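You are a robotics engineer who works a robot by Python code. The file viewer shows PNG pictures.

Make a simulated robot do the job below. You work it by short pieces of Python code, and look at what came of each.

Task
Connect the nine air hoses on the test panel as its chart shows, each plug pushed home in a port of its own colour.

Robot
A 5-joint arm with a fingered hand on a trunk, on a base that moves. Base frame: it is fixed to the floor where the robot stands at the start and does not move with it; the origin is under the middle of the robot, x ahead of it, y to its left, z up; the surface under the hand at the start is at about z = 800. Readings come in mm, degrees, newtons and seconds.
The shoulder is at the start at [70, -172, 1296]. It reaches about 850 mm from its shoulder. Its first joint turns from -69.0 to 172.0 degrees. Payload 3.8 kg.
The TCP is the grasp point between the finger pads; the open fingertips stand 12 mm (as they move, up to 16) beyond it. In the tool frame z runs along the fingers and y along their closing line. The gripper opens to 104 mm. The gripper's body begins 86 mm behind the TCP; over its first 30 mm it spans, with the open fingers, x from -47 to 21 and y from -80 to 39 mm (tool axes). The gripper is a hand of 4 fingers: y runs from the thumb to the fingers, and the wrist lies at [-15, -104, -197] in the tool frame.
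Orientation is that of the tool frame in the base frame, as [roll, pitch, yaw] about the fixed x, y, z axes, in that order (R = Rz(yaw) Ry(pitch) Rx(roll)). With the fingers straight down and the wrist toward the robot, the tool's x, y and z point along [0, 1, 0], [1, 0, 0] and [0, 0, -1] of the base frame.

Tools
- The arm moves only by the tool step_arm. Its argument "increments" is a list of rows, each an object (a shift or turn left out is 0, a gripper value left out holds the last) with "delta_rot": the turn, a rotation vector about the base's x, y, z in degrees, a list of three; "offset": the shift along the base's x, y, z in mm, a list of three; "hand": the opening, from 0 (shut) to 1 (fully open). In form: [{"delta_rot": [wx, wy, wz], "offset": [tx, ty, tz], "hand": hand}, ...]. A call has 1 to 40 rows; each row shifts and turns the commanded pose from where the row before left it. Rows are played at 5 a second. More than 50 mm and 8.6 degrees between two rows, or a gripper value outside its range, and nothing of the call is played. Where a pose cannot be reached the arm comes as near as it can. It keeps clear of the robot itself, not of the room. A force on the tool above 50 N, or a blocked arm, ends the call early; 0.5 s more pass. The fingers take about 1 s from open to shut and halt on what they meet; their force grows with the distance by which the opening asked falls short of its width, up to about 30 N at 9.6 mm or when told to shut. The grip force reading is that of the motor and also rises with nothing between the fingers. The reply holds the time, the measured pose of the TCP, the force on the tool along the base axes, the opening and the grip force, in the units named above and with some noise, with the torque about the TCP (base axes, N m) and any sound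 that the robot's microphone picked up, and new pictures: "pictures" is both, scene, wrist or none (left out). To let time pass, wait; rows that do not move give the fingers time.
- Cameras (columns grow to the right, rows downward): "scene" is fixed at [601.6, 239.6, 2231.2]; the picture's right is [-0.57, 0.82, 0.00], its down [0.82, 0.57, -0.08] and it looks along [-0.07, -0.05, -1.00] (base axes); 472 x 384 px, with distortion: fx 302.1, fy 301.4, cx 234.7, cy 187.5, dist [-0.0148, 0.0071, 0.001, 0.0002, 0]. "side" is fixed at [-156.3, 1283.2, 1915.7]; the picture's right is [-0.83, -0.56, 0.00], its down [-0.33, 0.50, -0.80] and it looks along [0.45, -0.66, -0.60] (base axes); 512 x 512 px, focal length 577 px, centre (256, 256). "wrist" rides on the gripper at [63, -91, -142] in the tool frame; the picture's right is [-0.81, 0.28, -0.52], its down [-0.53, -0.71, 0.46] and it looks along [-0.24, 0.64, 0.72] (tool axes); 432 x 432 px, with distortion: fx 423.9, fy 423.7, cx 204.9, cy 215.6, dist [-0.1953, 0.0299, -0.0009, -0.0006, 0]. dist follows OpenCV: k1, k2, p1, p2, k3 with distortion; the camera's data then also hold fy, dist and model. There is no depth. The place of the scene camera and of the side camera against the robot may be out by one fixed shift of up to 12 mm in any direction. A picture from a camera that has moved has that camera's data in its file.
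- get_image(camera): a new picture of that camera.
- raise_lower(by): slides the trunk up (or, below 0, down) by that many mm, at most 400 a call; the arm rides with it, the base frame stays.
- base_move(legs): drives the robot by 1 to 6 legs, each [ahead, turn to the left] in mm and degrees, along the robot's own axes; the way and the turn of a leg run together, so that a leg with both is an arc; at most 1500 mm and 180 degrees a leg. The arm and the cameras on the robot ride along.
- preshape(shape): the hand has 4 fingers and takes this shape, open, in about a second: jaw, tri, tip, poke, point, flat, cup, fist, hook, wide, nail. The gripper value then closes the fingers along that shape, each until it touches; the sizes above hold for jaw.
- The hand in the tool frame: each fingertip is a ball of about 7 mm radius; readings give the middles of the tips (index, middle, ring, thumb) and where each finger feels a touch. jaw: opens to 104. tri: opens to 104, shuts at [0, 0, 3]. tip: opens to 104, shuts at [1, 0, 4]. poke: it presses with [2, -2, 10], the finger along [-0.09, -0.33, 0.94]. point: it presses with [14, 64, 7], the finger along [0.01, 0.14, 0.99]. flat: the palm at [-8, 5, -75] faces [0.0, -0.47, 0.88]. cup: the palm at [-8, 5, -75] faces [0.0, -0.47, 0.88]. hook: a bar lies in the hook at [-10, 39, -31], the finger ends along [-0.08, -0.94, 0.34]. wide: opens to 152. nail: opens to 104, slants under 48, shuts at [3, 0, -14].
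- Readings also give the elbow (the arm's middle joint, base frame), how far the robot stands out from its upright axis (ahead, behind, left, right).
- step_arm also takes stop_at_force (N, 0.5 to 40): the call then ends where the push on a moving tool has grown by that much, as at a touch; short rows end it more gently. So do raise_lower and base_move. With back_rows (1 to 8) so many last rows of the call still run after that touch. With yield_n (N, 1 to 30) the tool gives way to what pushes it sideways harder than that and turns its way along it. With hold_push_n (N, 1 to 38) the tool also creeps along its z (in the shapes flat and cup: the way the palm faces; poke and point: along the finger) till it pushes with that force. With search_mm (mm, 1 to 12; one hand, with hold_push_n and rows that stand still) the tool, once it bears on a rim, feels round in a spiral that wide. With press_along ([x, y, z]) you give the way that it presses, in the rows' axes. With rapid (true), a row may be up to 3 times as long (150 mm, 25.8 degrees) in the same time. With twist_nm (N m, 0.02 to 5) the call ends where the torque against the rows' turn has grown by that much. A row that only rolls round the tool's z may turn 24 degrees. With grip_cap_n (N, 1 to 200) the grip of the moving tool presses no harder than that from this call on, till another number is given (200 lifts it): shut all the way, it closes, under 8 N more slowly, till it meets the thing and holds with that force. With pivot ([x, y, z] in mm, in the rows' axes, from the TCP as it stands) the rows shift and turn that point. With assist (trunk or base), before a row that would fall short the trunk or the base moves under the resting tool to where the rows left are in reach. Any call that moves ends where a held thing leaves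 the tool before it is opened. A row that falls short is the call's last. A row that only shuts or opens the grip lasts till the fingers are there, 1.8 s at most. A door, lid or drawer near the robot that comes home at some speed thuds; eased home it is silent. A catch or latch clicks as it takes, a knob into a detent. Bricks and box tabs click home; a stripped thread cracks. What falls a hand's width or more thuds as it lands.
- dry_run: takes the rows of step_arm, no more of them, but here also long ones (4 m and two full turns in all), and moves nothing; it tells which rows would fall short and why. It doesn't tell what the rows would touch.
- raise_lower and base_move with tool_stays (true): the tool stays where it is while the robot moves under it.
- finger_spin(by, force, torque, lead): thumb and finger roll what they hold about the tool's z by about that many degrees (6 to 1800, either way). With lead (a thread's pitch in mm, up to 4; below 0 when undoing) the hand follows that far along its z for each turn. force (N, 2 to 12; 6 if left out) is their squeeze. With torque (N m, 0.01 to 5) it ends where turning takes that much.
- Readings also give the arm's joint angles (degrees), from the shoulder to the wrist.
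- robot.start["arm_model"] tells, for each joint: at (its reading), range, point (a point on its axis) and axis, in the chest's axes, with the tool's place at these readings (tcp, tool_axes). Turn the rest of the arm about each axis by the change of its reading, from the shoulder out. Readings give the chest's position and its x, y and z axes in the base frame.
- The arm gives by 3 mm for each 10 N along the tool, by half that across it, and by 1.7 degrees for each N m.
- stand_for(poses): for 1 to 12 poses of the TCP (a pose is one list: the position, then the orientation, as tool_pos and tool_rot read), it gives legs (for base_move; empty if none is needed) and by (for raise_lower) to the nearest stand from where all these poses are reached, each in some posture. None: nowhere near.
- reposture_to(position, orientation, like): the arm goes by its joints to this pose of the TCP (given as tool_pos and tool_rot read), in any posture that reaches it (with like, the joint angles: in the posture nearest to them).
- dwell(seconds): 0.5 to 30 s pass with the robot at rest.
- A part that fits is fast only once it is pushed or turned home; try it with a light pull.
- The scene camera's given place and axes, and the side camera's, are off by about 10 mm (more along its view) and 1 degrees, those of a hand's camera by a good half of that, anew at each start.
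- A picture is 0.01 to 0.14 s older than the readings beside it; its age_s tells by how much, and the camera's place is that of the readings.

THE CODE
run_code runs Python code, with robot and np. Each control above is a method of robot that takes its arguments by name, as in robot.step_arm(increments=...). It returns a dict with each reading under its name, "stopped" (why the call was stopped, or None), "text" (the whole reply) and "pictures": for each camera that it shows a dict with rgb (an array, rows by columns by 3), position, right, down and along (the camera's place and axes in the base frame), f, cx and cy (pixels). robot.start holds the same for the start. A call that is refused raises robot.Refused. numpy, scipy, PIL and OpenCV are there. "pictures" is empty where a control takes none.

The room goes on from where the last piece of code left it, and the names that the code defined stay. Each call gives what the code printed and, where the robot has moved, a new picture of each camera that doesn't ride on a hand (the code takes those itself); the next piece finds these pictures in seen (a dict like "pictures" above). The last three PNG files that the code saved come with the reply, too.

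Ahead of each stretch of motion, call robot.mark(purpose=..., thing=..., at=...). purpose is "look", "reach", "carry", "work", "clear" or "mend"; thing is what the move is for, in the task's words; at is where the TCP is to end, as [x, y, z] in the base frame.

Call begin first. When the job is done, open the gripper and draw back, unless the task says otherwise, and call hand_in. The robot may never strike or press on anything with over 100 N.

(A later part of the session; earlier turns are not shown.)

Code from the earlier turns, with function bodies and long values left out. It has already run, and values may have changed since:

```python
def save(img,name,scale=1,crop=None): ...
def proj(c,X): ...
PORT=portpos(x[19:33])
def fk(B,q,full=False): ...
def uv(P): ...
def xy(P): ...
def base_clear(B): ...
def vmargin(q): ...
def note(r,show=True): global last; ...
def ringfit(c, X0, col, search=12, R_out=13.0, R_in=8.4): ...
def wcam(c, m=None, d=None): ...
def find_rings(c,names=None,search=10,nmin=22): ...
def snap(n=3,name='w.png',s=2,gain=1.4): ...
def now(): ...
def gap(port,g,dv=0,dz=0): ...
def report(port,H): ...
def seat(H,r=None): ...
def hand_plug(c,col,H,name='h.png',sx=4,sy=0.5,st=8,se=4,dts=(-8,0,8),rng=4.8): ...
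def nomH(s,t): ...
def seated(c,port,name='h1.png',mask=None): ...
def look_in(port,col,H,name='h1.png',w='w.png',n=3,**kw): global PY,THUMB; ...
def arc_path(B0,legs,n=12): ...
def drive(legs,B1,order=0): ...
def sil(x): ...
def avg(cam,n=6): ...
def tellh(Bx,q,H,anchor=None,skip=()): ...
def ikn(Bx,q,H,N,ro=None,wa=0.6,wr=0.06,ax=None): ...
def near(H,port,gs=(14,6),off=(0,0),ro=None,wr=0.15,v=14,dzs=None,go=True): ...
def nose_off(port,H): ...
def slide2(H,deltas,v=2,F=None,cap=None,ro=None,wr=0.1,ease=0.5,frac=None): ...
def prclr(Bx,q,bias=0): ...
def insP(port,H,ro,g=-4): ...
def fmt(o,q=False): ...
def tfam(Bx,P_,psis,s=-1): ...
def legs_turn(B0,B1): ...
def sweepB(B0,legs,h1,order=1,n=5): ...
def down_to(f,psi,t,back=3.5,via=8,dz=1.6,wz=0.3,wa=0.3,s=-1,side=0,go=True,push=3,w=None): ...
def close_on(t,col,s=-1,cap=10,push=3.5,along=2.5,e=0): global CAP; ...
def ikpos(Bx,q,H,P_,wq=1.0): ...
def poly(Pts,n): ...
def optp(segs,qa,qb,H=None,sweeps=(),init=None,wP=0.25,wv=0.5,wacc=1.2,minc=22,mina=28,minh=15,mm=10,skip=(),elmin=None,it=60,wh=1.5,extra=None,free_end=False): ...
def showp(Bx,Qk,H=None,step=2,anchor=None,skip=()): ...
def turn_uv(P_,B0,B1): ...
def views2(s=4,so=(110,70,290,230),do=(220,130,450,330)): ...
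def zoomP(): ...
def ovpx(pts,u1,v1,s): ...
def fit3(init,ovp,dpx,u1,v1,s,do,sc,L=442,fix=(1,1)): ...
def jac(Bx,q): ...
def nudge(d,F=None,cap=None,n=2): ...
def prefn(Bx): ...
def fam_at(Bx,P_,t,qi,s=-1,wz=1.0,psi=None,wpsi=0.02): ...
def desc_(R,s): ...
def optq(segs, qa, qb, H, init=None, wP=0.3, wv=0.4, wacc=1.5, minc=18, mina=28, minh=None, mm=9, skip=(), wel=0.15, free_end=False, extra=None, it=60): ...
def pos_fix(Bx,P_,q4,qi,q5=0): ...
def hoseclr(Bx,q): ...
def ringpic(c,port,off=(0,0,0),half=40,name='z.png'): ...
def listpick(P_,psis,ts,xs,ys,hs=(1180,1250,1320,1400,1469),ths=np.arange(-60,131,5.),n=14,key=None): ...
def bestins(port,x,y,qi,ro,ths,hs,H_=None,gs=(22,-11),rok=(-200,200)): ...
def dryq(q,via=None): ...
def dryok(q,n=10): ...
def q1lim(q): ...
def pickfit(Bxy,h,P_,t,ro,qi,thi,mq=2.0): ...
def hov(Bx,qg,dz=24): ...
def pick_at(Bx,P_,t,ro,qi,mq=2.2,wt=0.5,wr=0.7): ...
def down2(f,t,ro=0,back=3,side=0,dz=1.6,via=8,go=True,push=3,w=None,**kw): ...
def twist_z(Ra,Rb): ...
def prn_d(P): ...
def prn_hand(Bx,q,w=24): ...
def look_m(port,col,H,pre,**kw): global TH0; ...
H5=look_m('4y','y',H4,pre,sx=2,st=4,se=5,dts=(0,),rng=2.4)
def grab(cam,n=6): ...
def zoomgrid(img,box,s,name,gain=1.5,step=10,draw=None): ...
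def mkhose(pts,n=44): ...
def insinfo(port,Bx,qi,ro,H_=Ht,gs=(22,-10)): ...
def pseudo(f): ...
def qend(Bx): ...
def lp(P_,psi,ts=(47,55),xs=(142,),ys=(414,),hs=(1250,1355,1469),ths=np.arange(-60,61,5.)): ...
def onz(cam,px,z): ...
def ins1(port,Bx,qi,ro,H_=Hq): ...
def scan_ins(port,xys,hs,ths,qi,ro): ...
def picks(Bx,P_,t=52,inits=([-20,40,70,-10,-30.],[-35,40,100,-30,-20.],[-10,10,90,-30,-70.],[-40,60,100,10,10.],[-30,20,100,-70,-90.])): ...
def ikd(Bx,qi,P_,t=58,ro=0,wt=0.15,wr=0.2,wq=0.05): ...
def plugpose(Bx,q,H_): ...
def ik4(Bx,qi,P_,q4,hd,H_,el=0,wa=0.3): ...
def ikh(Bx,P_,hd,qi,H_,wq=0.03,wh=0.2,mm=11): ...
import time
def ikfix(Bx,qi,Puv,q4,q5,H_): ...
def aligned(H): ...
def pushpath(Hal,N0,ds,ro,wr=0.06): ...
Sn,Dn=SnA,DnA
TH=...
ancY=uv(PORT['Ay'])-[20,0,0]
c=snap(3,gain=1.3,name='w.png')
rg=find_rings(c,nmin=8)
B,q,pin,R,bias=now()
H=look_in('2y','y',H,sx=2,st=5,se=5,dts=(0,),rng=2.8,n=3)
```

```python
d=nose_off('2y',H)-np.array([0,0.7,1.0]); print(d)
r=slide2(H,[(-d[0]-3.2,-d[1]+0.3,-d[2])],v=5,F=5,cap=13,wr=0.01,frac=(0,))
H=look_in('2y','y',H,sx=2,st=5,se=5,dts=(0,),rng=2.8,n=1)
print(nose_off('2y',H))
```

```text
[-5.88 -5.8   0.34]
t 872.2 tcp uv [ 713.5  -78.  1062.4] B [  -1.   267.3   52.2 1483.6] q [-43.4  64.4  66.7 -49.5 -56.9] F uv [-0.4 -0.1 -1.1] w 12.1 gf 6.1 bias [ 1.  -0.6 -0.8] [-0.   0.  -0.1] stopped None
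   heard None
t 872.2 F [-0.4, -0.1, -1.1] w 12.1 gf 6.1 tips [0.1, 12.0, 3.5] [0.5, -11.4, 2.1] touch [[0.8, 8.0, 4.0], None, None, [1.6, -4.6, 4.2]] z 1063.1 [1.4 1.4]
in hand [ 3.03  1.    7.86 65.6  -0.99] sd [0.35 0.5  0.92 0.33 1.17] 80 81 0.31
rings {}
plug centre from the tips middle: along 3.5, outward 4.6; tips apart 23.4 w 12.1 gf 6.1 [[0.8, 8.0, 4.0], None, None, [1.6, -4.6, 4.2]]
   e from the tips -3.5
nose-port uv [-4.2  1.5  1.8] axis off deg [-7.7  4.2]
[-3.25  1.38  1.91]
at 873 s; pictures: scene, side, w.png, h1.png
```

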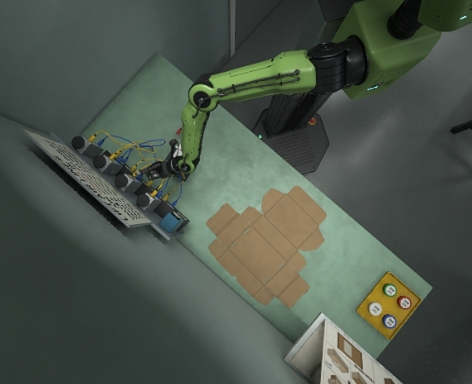

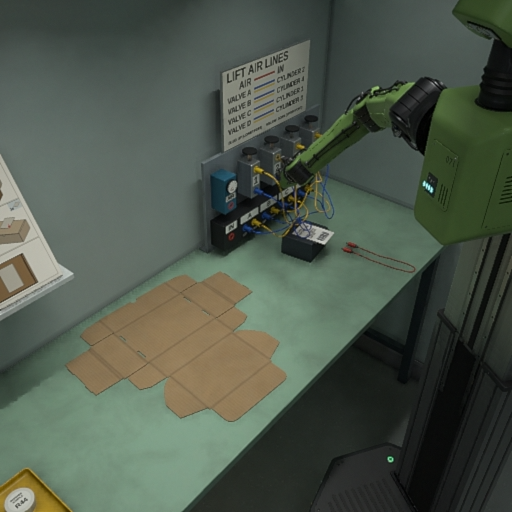

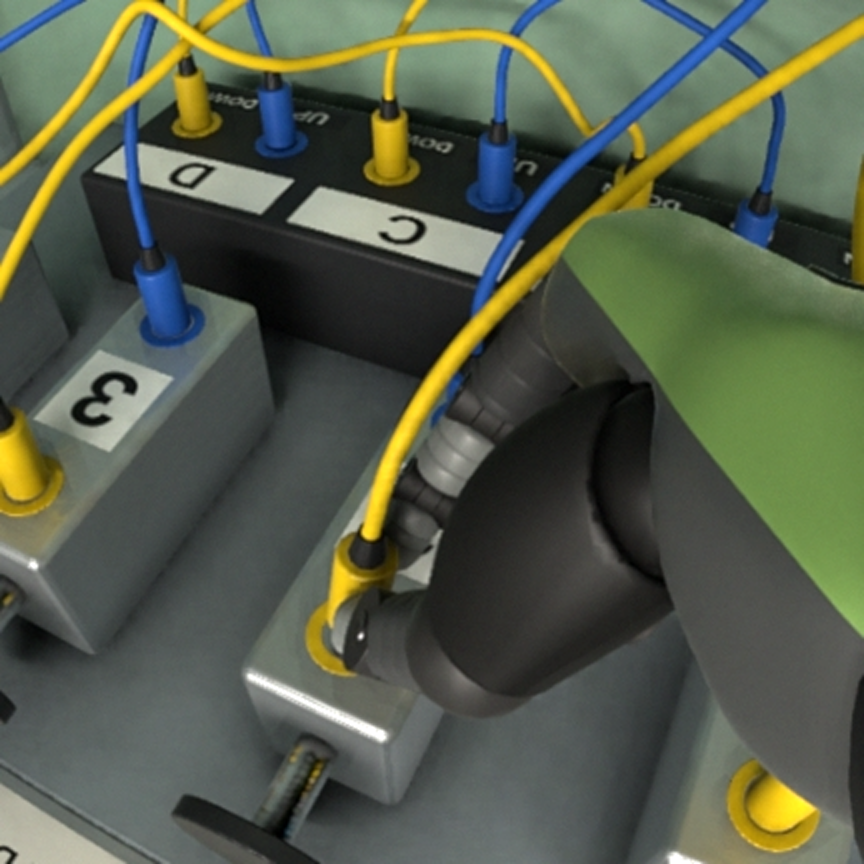

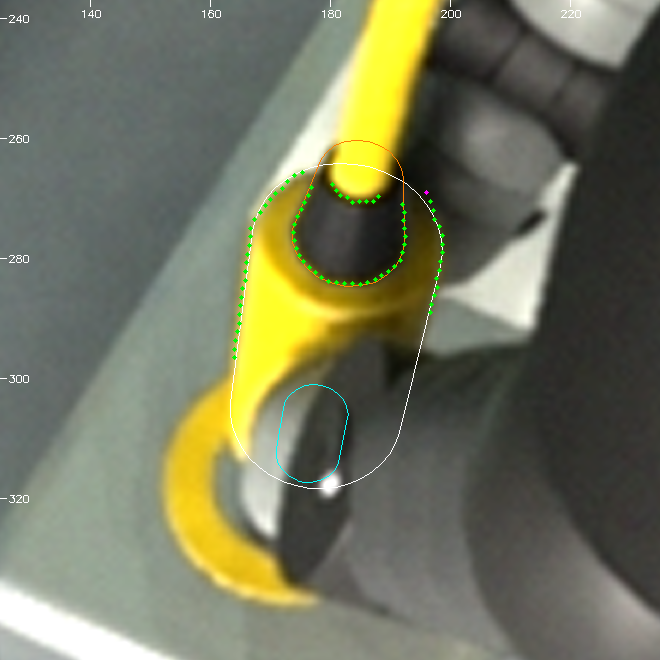

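```python
c=snap(2,gain=1.3,name='w.png')
fr=ringfit(wcam(c),PORT['2y'],'y',6)
print(None if not fr else (uv(fr['X']-PORT['2y']),fr['rad'],fr['n']))
ringpic(c,'2y',off=(0,0.7,1.0),half=25)
pseudo(report); pseudo(nose_off)
```

```text
(array([0.  , 0.66, 0.5 ]), np.float64(11.844472653899821), 19)
-- report
tipnow H ()1 unpack_seque =>T, a uv a ()1 =>a print 'nose-port uv' uv T PORT port subscr - ()1 round 1 ()1 'axis off deg' np degrees a 1 subscr a 2 subscr build_list ()1 round 1 ()1 ()4 return_const
-- nose_off
fused last ()1 None 2 slice unpack_seque =>p, R uv p, R H 'X' subscr H 'a' subscr 22.3 * + @ + PORT port subscr - ()1 return_value
at 873 s; pictures: w.png, z.png
```

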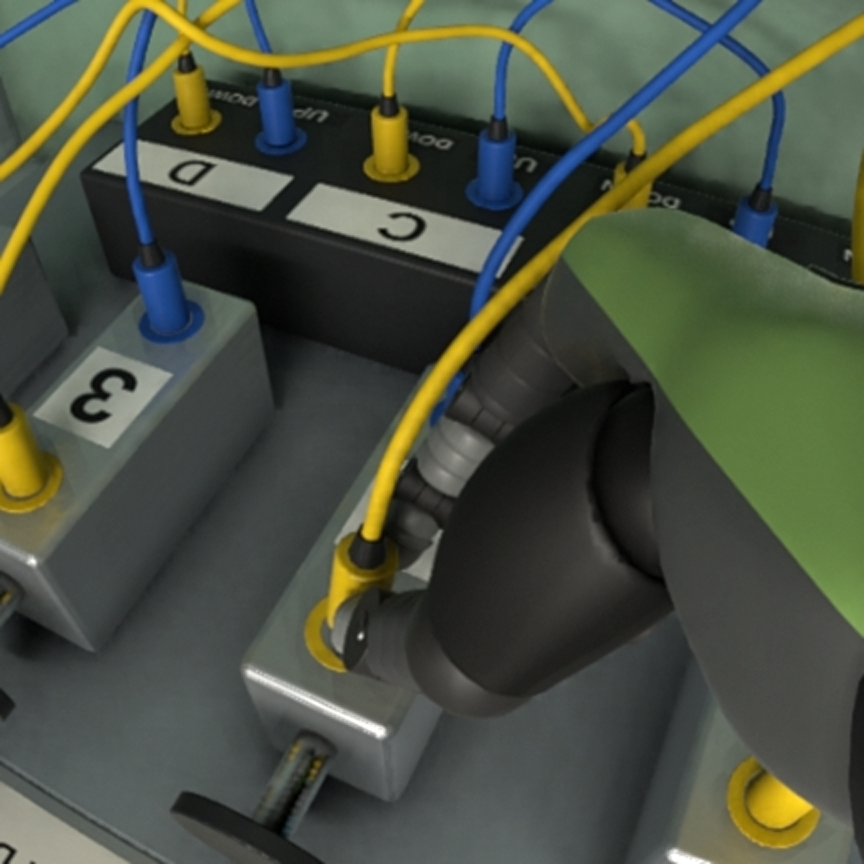

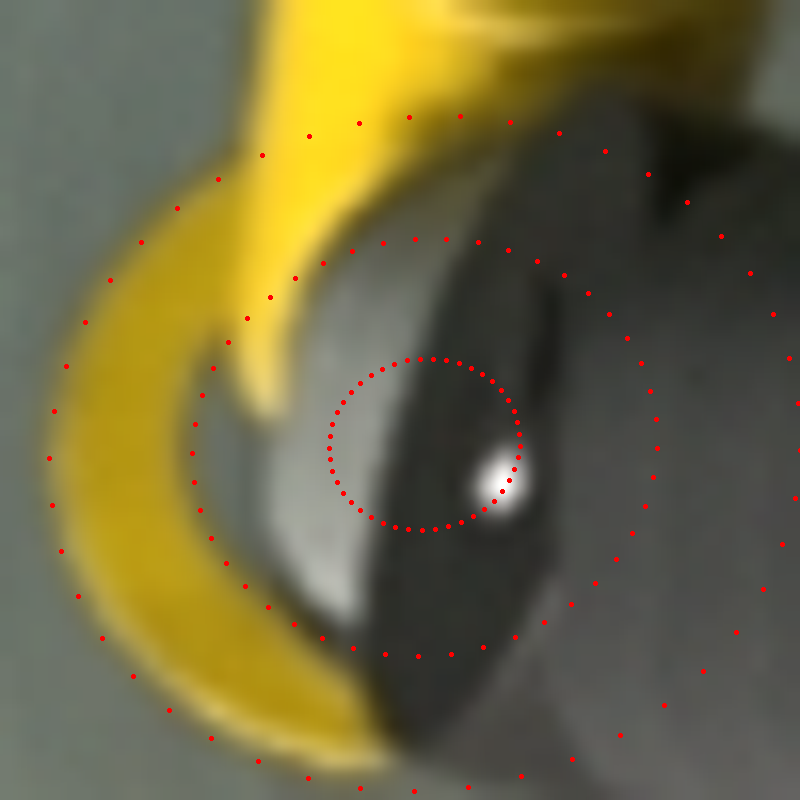

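```python
print([k for k in c.keys()])
cw=wcam(c)
Nn=uv(c['p']+c['R']@(H['X']+22.3*H['a'])-PORT['2y']) if 'p' in c else nose_off('2y',H)
print(Nn,nose_off('2y',H))
d=Nn-np.array([0,0.66,0.5]); print(d)
```

```text
['position', 'right', 'down', 'along', 'f', 'cx', 'cy', 'fy', 'dist', 'model', 'age_s', 'rgb', 'read', 'raw', 'p', 'R', 'rings', 'pl']
[-2.96  1.78  1.79] [-3.25  1.38  1.91]
[-2.96  1.12  1.29]
at 873 s; pictures: none, as the robot has not moved
```

```python
r=slide2(H,[(1.2,-1.0,-1.1),(7.3,-1.2,-1.1)],v=3,F=4.5,cap=13,wr=0.01,frac=(0,0))
H=look_in('2y','y',H,sx=2,st=5,se=5,dts=(0,),rng=2.8,n=2)
print(nose_off('2y',H))
```

```text
t 873.8 tcp uv [ 718.3  -78.8 1058.7] B [  -1.2  267.5   52.2 1483.6] q [-41.2  63.7  64.5 -48.2 -59. ] F uv [-2.3  1.1 -1.2] w 12.0 gf 5.6 bias [-0.2 -0.6 -3.2] [ 0.  -0.1 -0.2] stopped None
   heard None
t 873.8 F [-2.2, 1.3, -1.2] w 12.0 gf 5.6 tips [1.1, 11.7, 3.9] [-0.5, -9.9, 1.6] touch [[3.1, 8.5, 3.6], None, None, [1.9, -4.5, 3.3]] z 1060.2 [2.3 1.4]
in hand [ 4.64  1.42  7.36 65.88 -0.88] sd [0.32 0.5  0.89 0.33 1.07] 81 84 0.29
rings {}
plug centre from the tips middle: along 2.4, outward 5.8; tips apart 21.8 w 12.0 gf 5.6 [[3.1, 8.5, 3.6], None, None, [1.9, -4.5, 3.3]]
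   e from the tips -3.8
nose-port uv [-0.3 -0.5 -1.4] axis off deg [-8.1  4.1]
[ 0.66 -0.69 -1.36]
at 874 s; pictures: scene, side, w.png, h1.png
```

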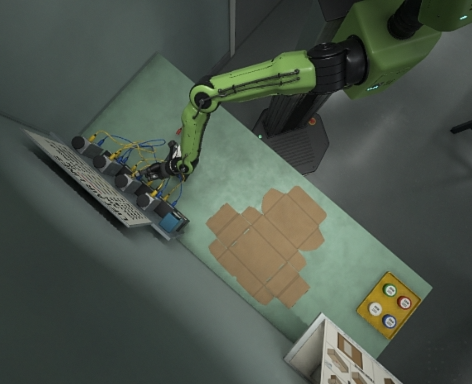

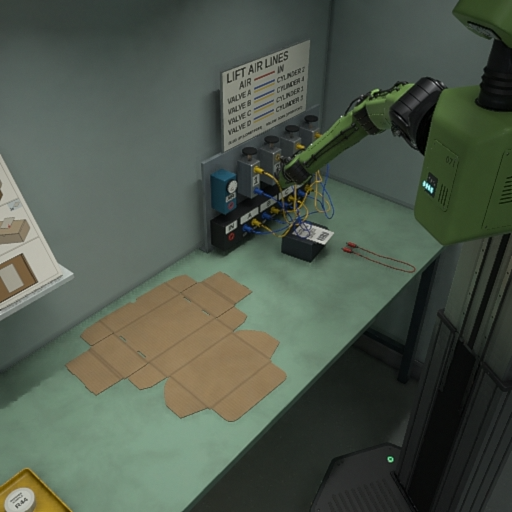

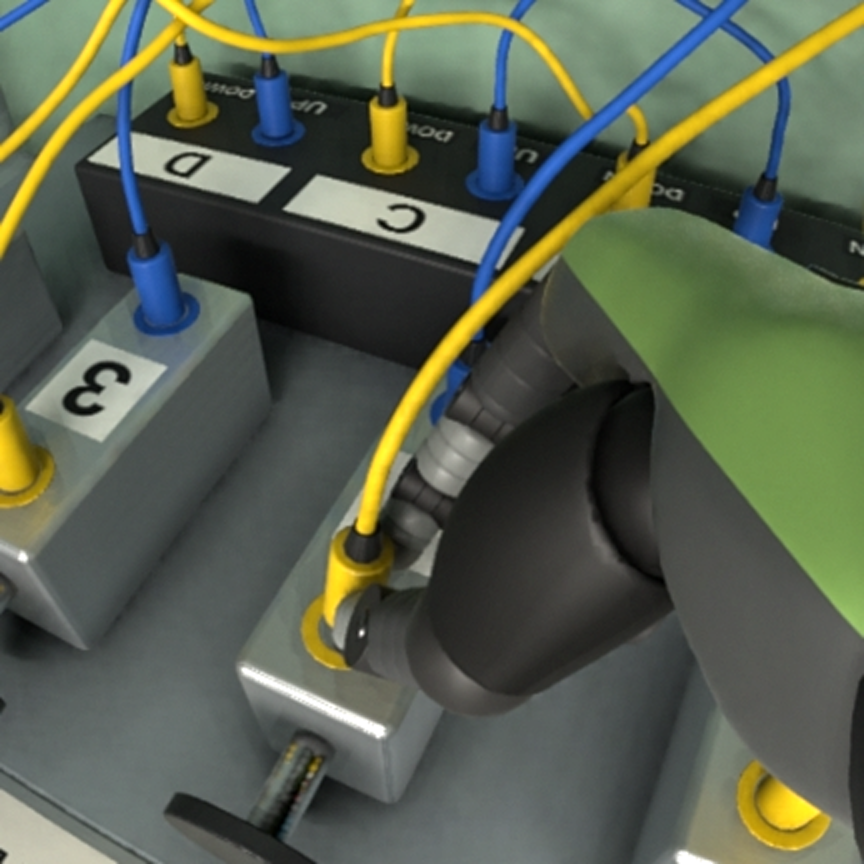

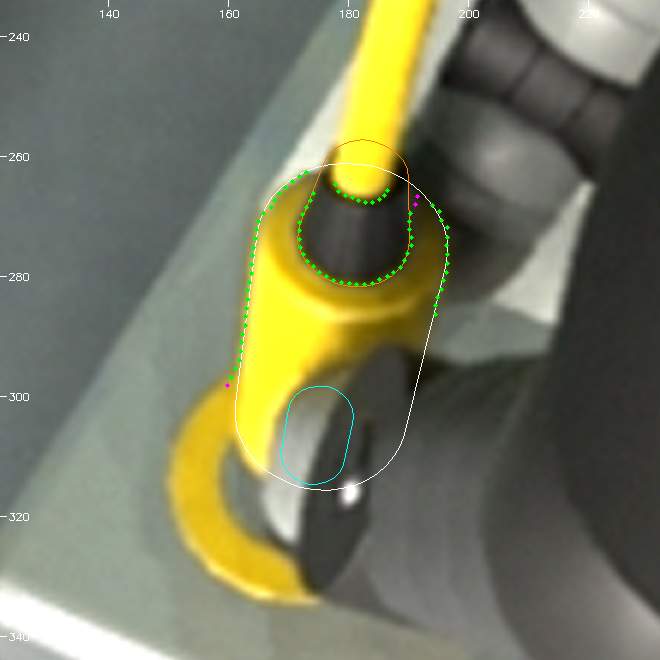

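```python
def nose_ring(port,col,H,n=2,**kw):
    c=snap(n,gain=1.3,name='w.png')
    Hn=hand_plug(c,col,H,'h1.png',sy=0.6,sx=2,st=4,se=4,dts=(0,),rng=1.3) or H
    fr=ringfit(wcam(c),PORT[port],col,6)
    Nn=uv(c['p']+c['R']@(Hn['X']+22.3*Hn['a'])-PORT[port])
    ro=None if not fr else uv(fr['X']-PORT[port])
    print('nose',Nn.round(2),'ring',None if ro is None else (ro.round(2),round(fr['rad'],2),fr['n']),'axis',np.degrees(uv(c['R']@Hn['a'])[1:]).round(1))
    return Hn,Nn,ro,c
H,Nn,ro_,c=nose_ring('2y','y',H)
ringpic(c,'2y',off=ro_ if ro_ is not None else (0,0.66,0.5),half=25)
print(c['read']['ft_force'],c['read'].get('touch'))
```

```text
in hand [ 4.66  1.31  7.18 65.62 -0.78] sd [0.33 0.5  0.91 0.29 1.14] 83 85 0.29
nose [ 0.99 -0.35 -1.13] ring (array([ 0.  ,  0.19, -0.46]), np.float64(11.72), 19) axis [-7.9  3.9]
[-2.2, 1.3, -1.2] [[3.1, 8.5, 3.6], None, None, [1.9, -4.5, 3.3]]
at 874 s; pictures: w.png, h1.png, z.png
```

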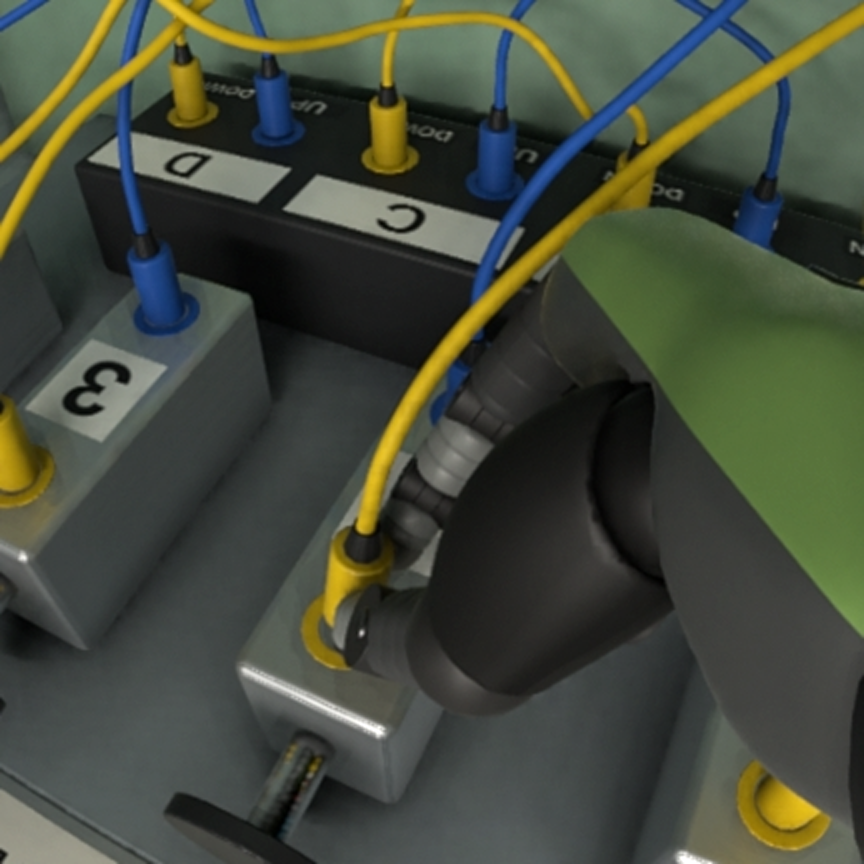

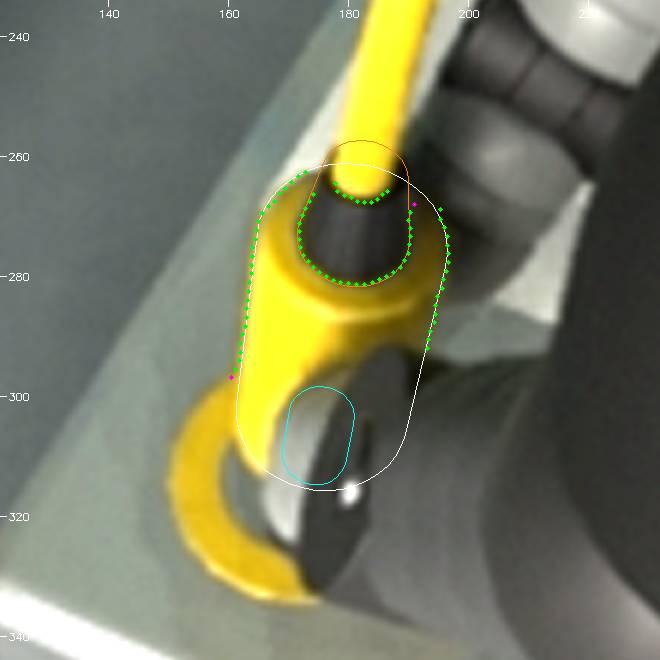

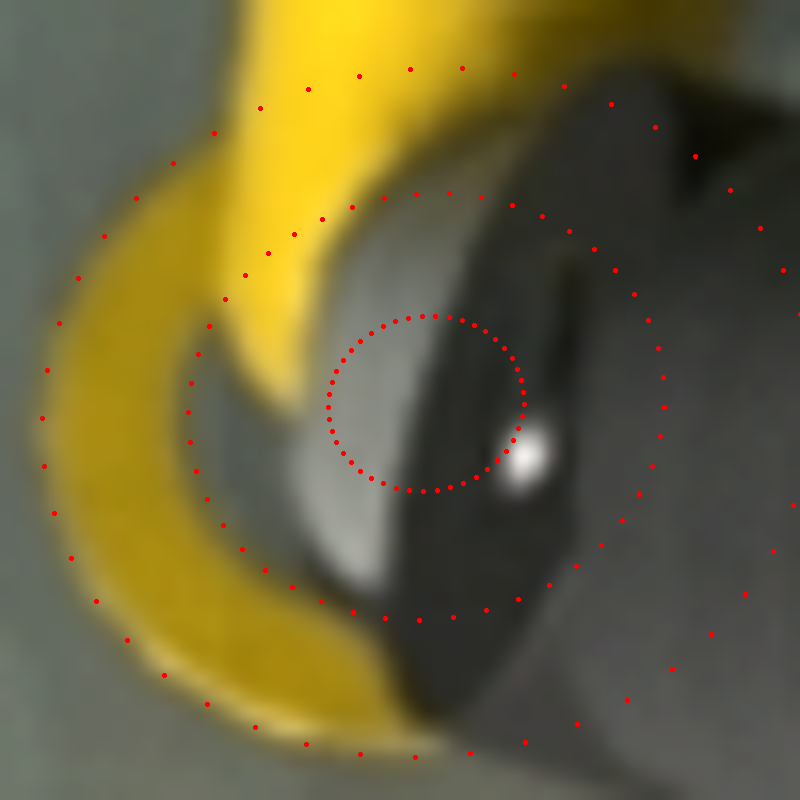

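```python
r=slide2(H,[(0.3,-1.5,1.2),(0.8,-3.2,2.3)],v=3,F=4,wr=0.01,frac=(0,0))
H,Nn,ro_,c=nose_ring('2y','y',H); seat(H)
```

```text
t 874.8 tcp uv [ 721.7  -80.4 1062.5] B [   0.9  267.7   52.2 1483. ] q [-41.   63.8  63.8 -48.1 -59.6] F uv [-0.6  1.1 -1.1] w 10.9 gf 0.1 bias [-1.   0.6 -1.5] [ 0.1  0.1 -0.1] stopped None
   heard None
t 874.8 F [-0.5, 1.2, -1.1] w 10.9 gf 0.1 tips [2.6, 6.5, 2.1] [1.1, -3.8, 1.2] touch None z 1063.5 None
in-hand fit failed
nose [ 4.14 -2.31  1.93] ring (array([0.  , 1.61, 0.54]), np.float64(11.53), 18) axis [-7.8  3.9]
plug centre from the tips middle: along 3.9, outward 4.8; tips apart 10.4 w 10.9 gf 0.1 None
at 876 s; pictures: scene, side, w.png
```

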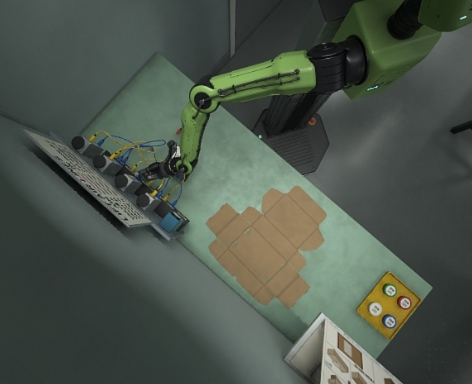

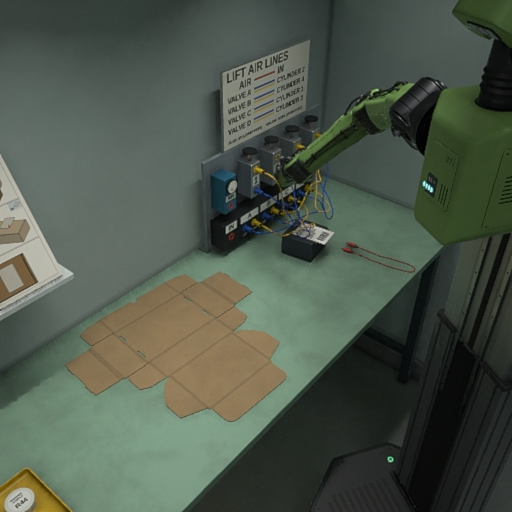

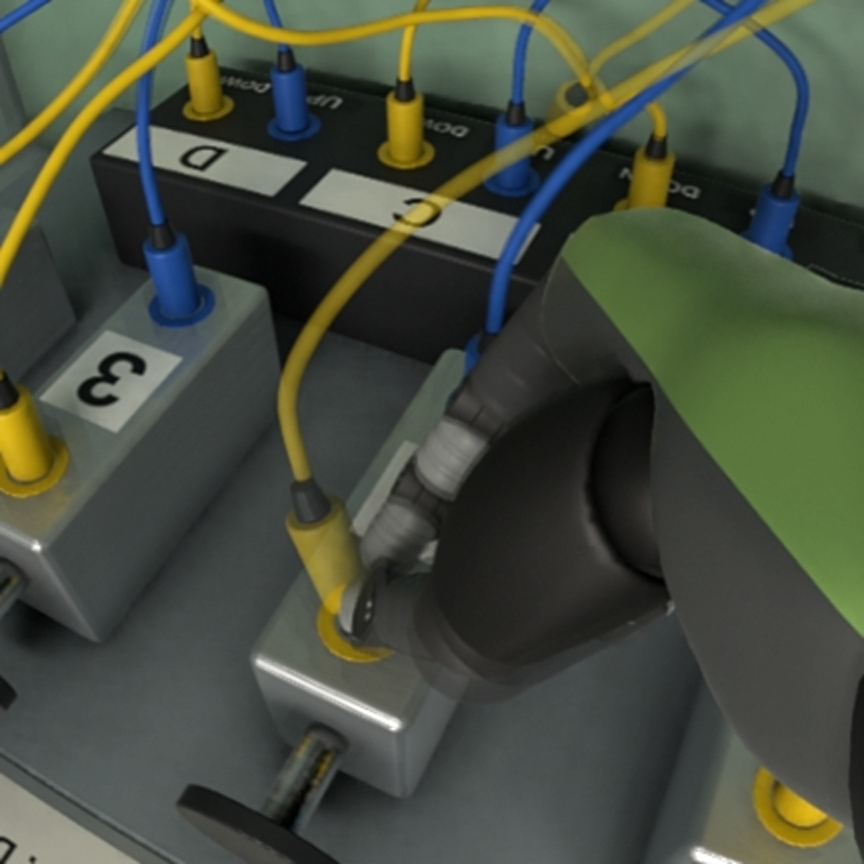

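```python
r=note(robot.dwell(seconds=1.0),False); print(r.get('heard'), r['text'][:80])
c=snap(3,gain=1.5,name='w.png')
Sn['rgb']=avg('scene',6)['rgb']; Dn['rgb']=avg('side',6)['rgb']
zoomgrid(Dn['rgb'],(230,160,350,280),8,'sd.png',gain=1.6)
zoomgrid(Sn['rgb'],(120,120,220,220),9,'sc.png',gain=1.5)
```

```text
None time_s: 876.9
tool_pos: [710.0, -151.1, 1062.9]
tool_rot: [-83.3, -7.1, -128.6]
at 877 s; pictures: scene, side, w.png, sd.png, sc.png
```

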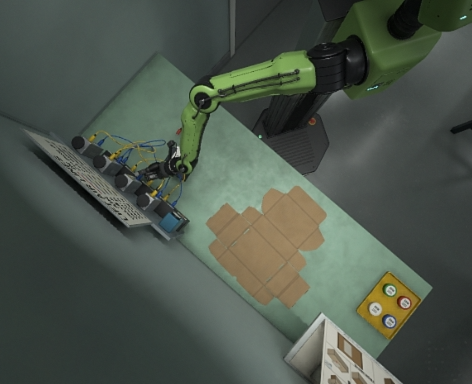

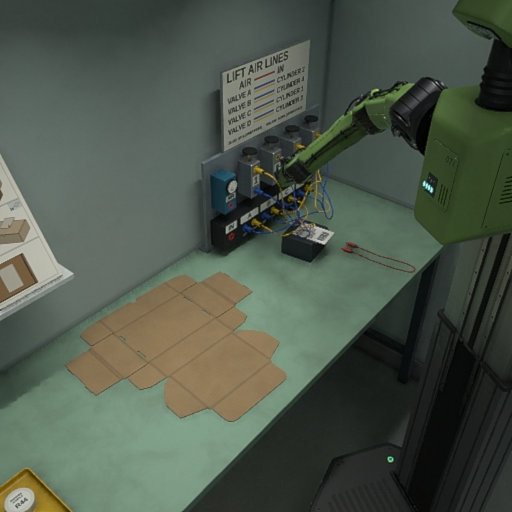

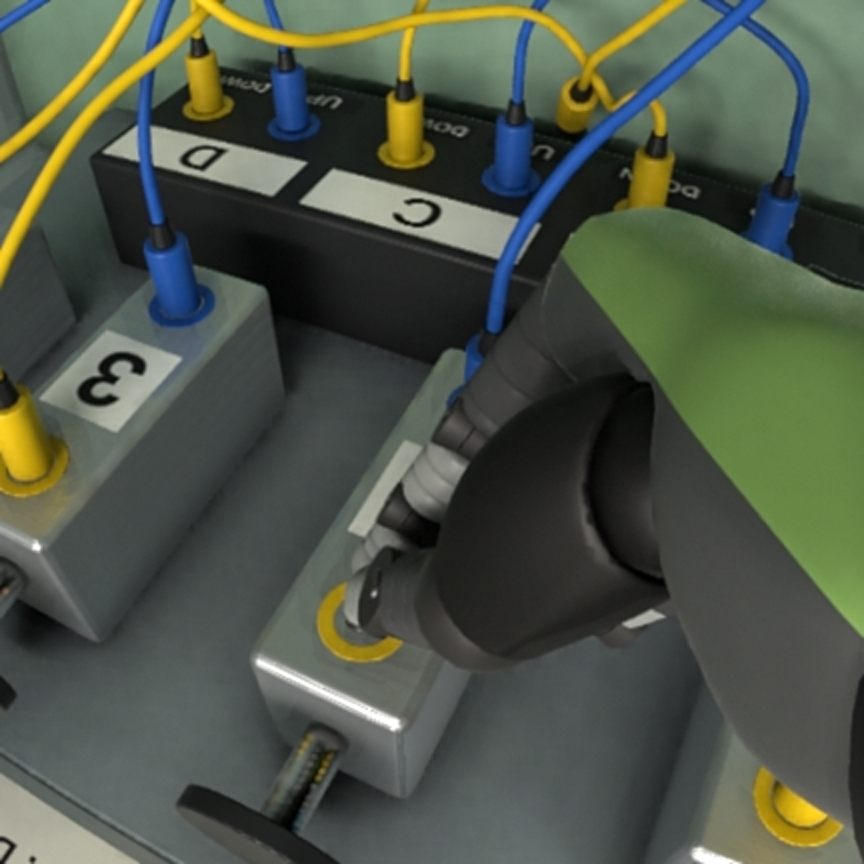

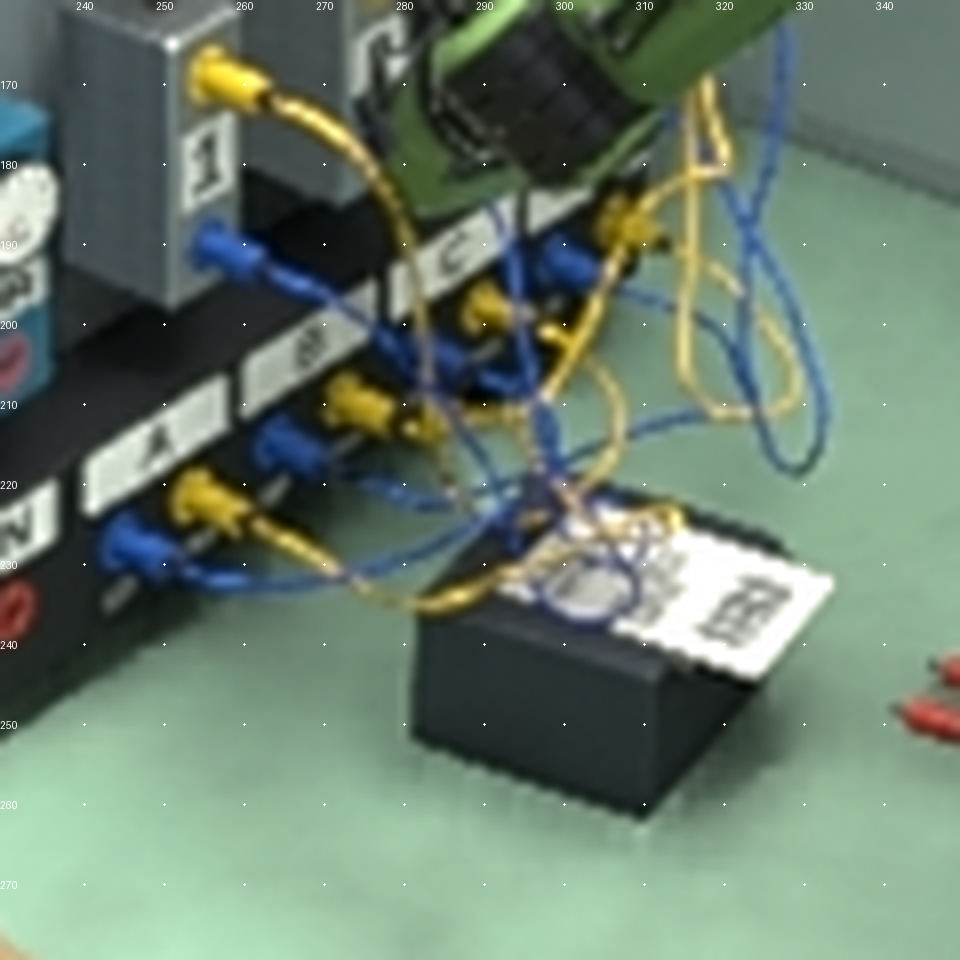

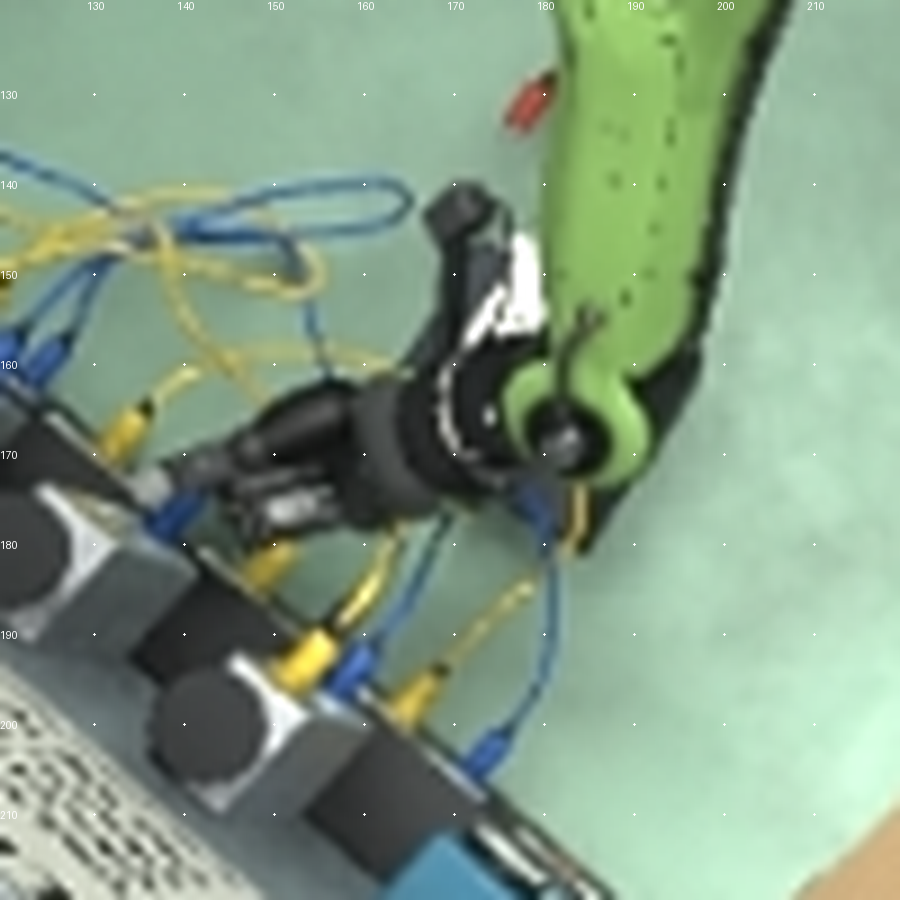

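```python
cA=c; wA=wcam(c)
save(np.clip(np.array(c['rgb'],float)*1.6,0,255).astype(np.uint8),'z.png',5,(230,0,432,130))
for z in (807,820,835,850,865,880):
    P_=onz(wA,(288.5,53),z); print(z,P_.round(0),np.round(proj(Dn,xy(P_)),1),np.round(proj(Sn,xy(P_)),1))
zoomgrid(Dn['rgb'],(262,190,332,250),14,'sd.png',gain=1.7)
pseudo(prn_d)
```

```text
807 [ 741. -118.  807.] [280.1 219.4] [144.7 179. ]
820 [ 734. -114.  820.] [281.3 217.4] [145.4 178. ]
835 [ 726. -111.  835.] [282.6 215. ] [146.2 176.9]
850 [ 718. -107.  850.] [284.  212.6] [147.1 175.8]
865 [ 710. -103.  865.] [285.3 210.2] [148.  174.6]
880 [702. -99. 880.] [286.7 207.7] [148.9 173.4]
-- prn_d
np atleast_2d P ()1 =>P np radians 8.0 ()1 =>a np cos a ()1 np sin a ()1 =>s, c P None None build_slice None 2 build_slice build_tuple subscr 517 17 build_list - =>d, d c, s build_list @ =>x d, s unary_negati c build_list @ =>y
P x y build_tuple <code object box at 0x make_functio set_function =>box
box 0 108 -112 0 790 874 ()6 box -34 2 -104 -28 866 880 ()6 box -9 1 -108 -10 864 878 ()6 build_tuple return_value
at 877 s; pictures: z.png, sd.png
```

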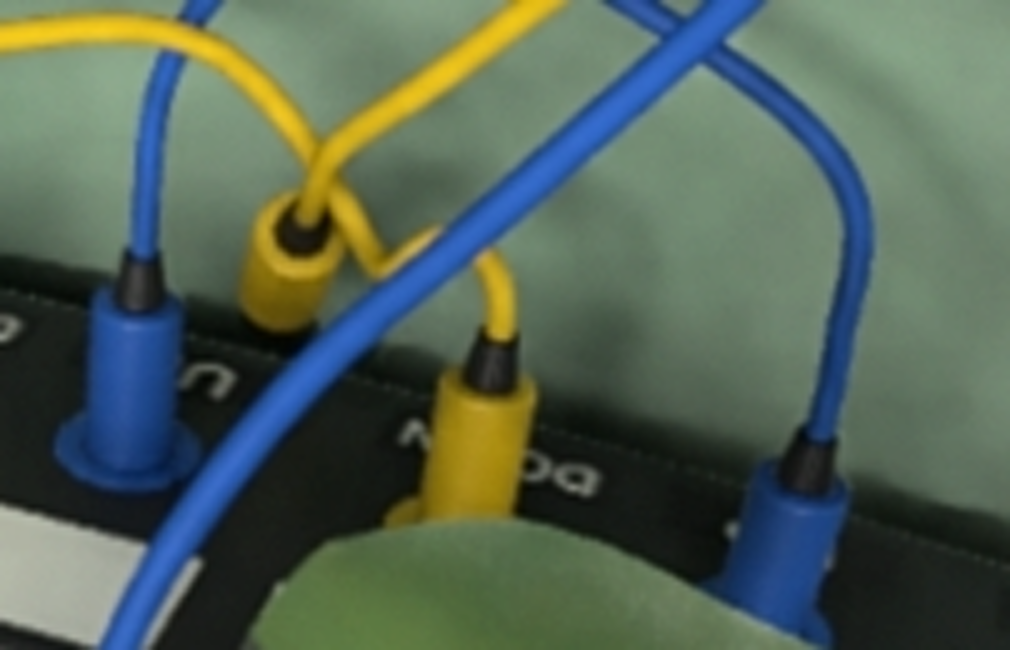

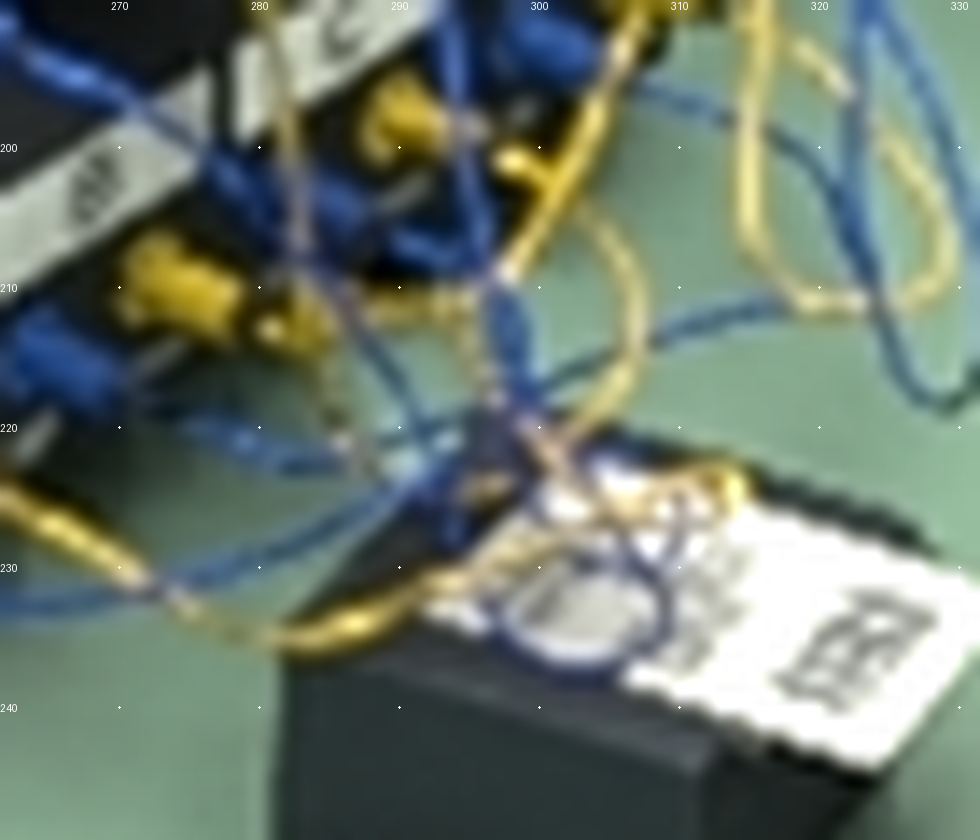

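```python
pseudo(base_clear); pseudo(arc_path); pseudo(drive); pseudo(ikd)
B,q,pin,R,bias=now()
print(base_clear(B))
H5=nomH(-1,50); print(H5)
```

```text
-- base_clear
vrot ZAX np radians B None None build_slice 2 build_tuple subscr YAW - ()1 ()2 None None build_slice None 2 build_slice None 2 build_slice build_tuple subscr =>Rb uv np c_ B None None build_slice None 2 build_slice build_tuple subscr np zeros len B ()1 ()1 build_tuple subscr ()1 None None build_slice None 2 build_slice build_tuple subscr =>c
np einsum 'nij,kj->nki' Rb OCT ()3 c None None build_slice None build_tuple subscr + =>o, o (Ellipsis, 1) subscr 497 + min 1 ()1 =>cl
np minimum cl np linalg norm o np array 270 -470 build_list ()1 - 2 ('axis',) ()2 min 1 ()1 40 - ()2 =>cl
np einsum 'nij,kj->nki' Rb np array -40 140 build_list -40 -140 build_list -190 140 build_list -190 -140 build_list -70 200.0 build_list build_list ()1 ()3 c None None build_slice None build_tuple subscr + =>col
np minimum cl 235 col (Ellipsis, 0) subscr max 1 ()1 - ()2 =>cl
np einsum 'nij,kj->nki' Rb np array 120 110 build_list 120 -110.0 build_list build_list ()1 ()3 c None None build_slice None build_tuple subscr + =>ch
np minimum cl np maximum 235 ch (Ellipsis, 0) subscr max 1 ()1 - B None None build_slice 3 build_tuple subscr 170 - 830 - ()2 ()2 =>cl
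cl return_value
-- arc_path
np array B0 float ()2 build_list =>out
legs get_iter extended_arg for_iter unpack_seque =>d, a
out -1 subscr unpack_seque =>x, y =>th, h n 1 bool(>) jif_false max 2 int n max abs d ()1 200 / abs a ()1 40 / ()2 * ()1 ()2 jump_forward 1 =>k
np linspace 0 1 k 1 + ()3 1 None slice get_iter for_iter =>f
np radians th ()1 =>t0 np radians a, f * ()1 =>da, d f * np sinc da 2 / np pi / ()1 * =>L, out append np array x, L np cos t0, da 2 / + ()1 * + y, L np sin t0, da 2 / + ()1 * + th, a f * + h build_list ()1 ()1 jump_backwar
end_for extended_arg jump_backwar
end_for
np array out ()1 return_value
-- drive
legs build_tuple <code object dr at 0x7 make_functio set_function =>dr
B1 build_tuple <code object hh at 0x7 make_functio set_function =>hh
order 0 bool(==) jif_false dr, hh build_tuple jump_forward hh, dr build_tuple get_iter for_iter =>f
f ()0
last 'stopped' subscr jif_true jump_backwar print 'STOPPED' last 'text' subscr ()2 RuntimeError 'drive stopped' ()1 raise_vararg
end_for
print 'landed' getB last ()1 round 1 ()1 'wanted' np round B1 1 ()2 ()4 return_const
-- ikd
Bx P_ qi ro t wq wr wt build_tuple <code object res_ at 0 make_functio set_function =>res_
lsq res_ qi ()2 x return_value
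Traceback (most recent call last):
  File "code666", line 3, in <module>
    print(base_clear(B))
          ~~~~~~~~~~^^^
IndexError: too many indices for array: array is 1-dimensional, but 2 were indexed
at 877 s; pictures: none, as the robot has not moved
```

```python
H5=nomH(-1,50)
def rollof(R_): 
    y=uv(R_[:,1]); return np.degrees(np.arctan2(y[2],y[1]))
def insq(Bx,port,H_,g,init,ro):
    qq=ikn(Bx,np.array(init,float),H_,gap(port,g),ro=ro,wr=0.01)
    p,R_=fk(Bx,qq)[:2]; a=uv(R_@H_['a'])
    err=np.linalg.norm(p+R_@(H_['X']+22.3*H_['a'])-gap(port,g))
    return qq,np.degrees(np.arccos(min(1,a[0]))),rollof(R_),err
t0=time.time(); res2y=[]
for th in (30,40,52,62):
  for x in (0,30,60):
    for y in (120,170,220,267,310):
        Bx=np.array([x,y,th,1483.])
        bc=base_clear(Bx[None])[0]
        if bc<15: continue
        qq,sk,ro,err=insq(Bx,'2y',H5,0,[-40,65,35,35,-5],-25)
        if sk<3 and err<1:
            print(Bx,'bc %.0f'%bc,'sk %.1f roll %.0f'%(sk,ro),qq.round(0),'m %.0f'%vmargin(qq[None])[0])
print(time.time()-t0)
```

```text
[   0.  310.   30. 1483.] bc 216 sk 0.1 roll -88 [   2.   51.   59.  -49. -100.] m 57
[  60.  120.   30. 1483.] bc 138 sk 0.1 roll 23 [-23.  60.  61.  47.   9.] m 43
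[  60.  170.   30. 1483.] bc 143 sk 0.0 roll 12 [-28.  66.  60.  44.   7.] m 38
[  60.  220.   30. 1483.] bc 148 sk 0.0 roll -0 [-34.  71.  59.  38.   3.] m 32
[  60.  267.   30. 1483.] bc 152 sk 0.0 roll -14 [-41.  77.  60.  31.  -1.] m 25
[  60.  310.   30. 1483.] bc 157 sk 0.1 roll -34 [-49.  83.  65.  14.  -5.] m 17
[   0.  120.   40. 1483.] bc 175 sk 0.1 roll 25 [-16.  59.  35.  61.  12.] m 33
[   0.  170.   40. 1483.] bc 180 sk 0.0 roll 9 [-25.  65.  40.  52.   8.] m 38
[   0.  220.   40. 1483.] bc 184 sk 0.0 roll -8 [-35.  71.  44.  41.   4.] m 31
[   0.  267.   40. 1483.] bc 189 sk 0.0 roll -28 [-46.  78.  51.  25.  -0.] m 20
[  30.  120.   40. 1483.] bc 145 sk 0.1 roll 39 [-6. 53. 18. 81. 16.] m 16
[  30.  170.   40. 1483.] bc 150 sk 0.1 roll 24 [-16.  59.  24.  72.  12.] m 22
[  30.  220.   40. 1483.] bc 155 sk 0.0 roll 9 [-25.  64.  29.  63.   7.] m 27
[  30.  267.   40. 1483.] bc 159 sk 0.0 roll -6 [-34.  68.  33.  54.   2.] m 31
[  30.  310.   40. 1483.] bc 163 sk 0.0 roll -21 [-42.  72.  37.  42.  -2.] m 24
[  60.  120.   40. 1483.] bc 115 sk 0.5 roll 46 [-1. 50.  6. 93. 18.] m 4
[  60.  170.   40. 1483.] bc 120 sk 0.1 roll 33 [-10.  55.  12.  86.  14.] m 10
[  60.  220.   40. 1483.] bc 125 sk 0.1 roll 19 [-20.  60.  18.  78.   9.] m 16
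[  60.  267.   40. 1483.] bc 129 sk 0.0 roll 5 [-28.  64.  22.  69.   4.] m 20
[  60.  310.   40. 1483.] bc 134 sk 0.0 roll -9 [-35.  67.  25.  60.  -1.] m 23
[   0.  170.   52. 1483.] bc 155 sk 1.8 roll 10 [-21.  61.   6.  76.   9.] m 4
[   0.  220.   52. 1483.] bc 160 sk 0.0 roll -2 [-27.  62.   8.  69.   5.] m 6
[   0.  267.   52. 1483.] bc 164 sk 0.0 roll -16 [-35.  65.  14.  58.   0.] m 12
[   0.  310.   52. 1483.] bc 169 sk 0.0 roll -31 [-44.  67.  20.  45.  -4.] m 18
[  30.  267.   52. 1483.] bc 135 sk 1.6 roll -10 [-33.  62.   6.  69.   1.] m 4
[  30.  310.   52. 1483.] bc 139 sk 0.0 roll -21 [-38.  63.   9.  60.  -4.] m 7
[   0.  310.   62. 1483.] bc 151 sk 0.0 roll -39 [-45.  60.   6.  48.  -7.] m 4
3.7104125022888184
at 877 s; pictures: none, as the robot has not moved
```

```python
for px in [(262,226),(272,231.5),(277,234.5),(283,235.3),(288,233.5),(293,231),(300,228),(308,224.5),(313,223.5),(314.5,225),(306,226.5),(300,221),(296,216),(294,211.5),(289,211)]:
    print(px,[onz(Dn,px,z)[:2].round(0).tolist() for z in (860,877,890,905)])
for px in [(170,191),(179,183),(182,180),(183.5,177),(184,173)]:
    print('scene',px,onz(Sn,px,870).round(0))
a=np.radians(8); 
for x,y in ((0,0),(108,0),(108,-112),(0,-112)): 
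    P_=np.array([517+x*np.cos(a)-y*np.sin(a),17+x*np.sin(a)+y*np.cos(a),874]); print(P_.round(0),np.round(proj(Dn,xy(P_)),1),np.round(proj(Sn,xy(P_)),1))
```

```text
(262, 226) [[714.0, 19.0], [698.0, 39.0], [686.0, 54.0], [672.0, 72.0]]
(272, 231.5) [[669.0, 23.0], [653.0, 43.0], [642.0, 58.0], [628.0, 76.0]]
(277, 234.5) [[645.0, 26.0], [631.0, 46.0], [619.0, 61.0], [606.0, 79.0]]
(283, 235.3) [[628.0, 17.0], [613.0, 37.0], [602.0, 52.0], [589.0, 70.0]]
(288, 233.5) [[622.0, -2.0], [607.0, 19.0], [596.0, 34.0], [583.0, 52.0]]
(293, 231) [[618.0, -24.0], [604.0, -3.0], [593.0, 13.0], [580.0, 31.0]]
(300, 228) [[611.0, -53.0], [597.0, -32.0], [586.0, -16.0], [573.0, 3.0]]
(308, 224.5) [[603.0, -87.0], [589.0, -66.0], [578.0, -49.0], [565.0, -30.0]]
(313, 223.5) [[594.0, -103.0], [580.0, -81.0], [569.0, -64.0], [557.0, -45.0]]
(314.5, 225) [[585.0, -99.0], [571.0, -77.0], [560.0, -60.0], [548.0, -41.0]]
(306, 226.5) [[601.0, -73.0], [587.0, -52.0], [576.0, -35.0], [564.0, -16.0]]
(300, 221) [[636.0, -87.0], [621.0, -65.0], [610.0, -49.0], [597.0, -30.0]]
(296, 216) [[665.0, -104.0], [649.0, -82.0], [638.0, -65.0], [624.0, -45.0]]
(294, 211.5) [[687.0, -122.0], [671.0, -100.0], [660.0, -83.0], [646.0, -63.0]]
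(289, 211) [[702.0, -114.0], [686.0, -91.0], [674.0, -75.0], [660.0, -55.0]]
scene (170, 191) [699.  23. 870.]
scene (179, 183) [646.  29. 870.]
scene (182, 180) [627.  30. 870.]
scene (183.5, 177) [613.  26. 870.]
scene (184, 173) [598.  15. 870.]
[517.  17. 874.] [311.3 244.6] [196.1 159.8]
[624.  32. 874.] [281.3 234.2] [182.7 179.7]
[640. -79. 874.] [297.9 218.1] [162.  166.1]
[533. -94. 874.] [327.1 227.8] [175.5 146.4]
at 877 s; pictures: none, as the robot has not moved
```

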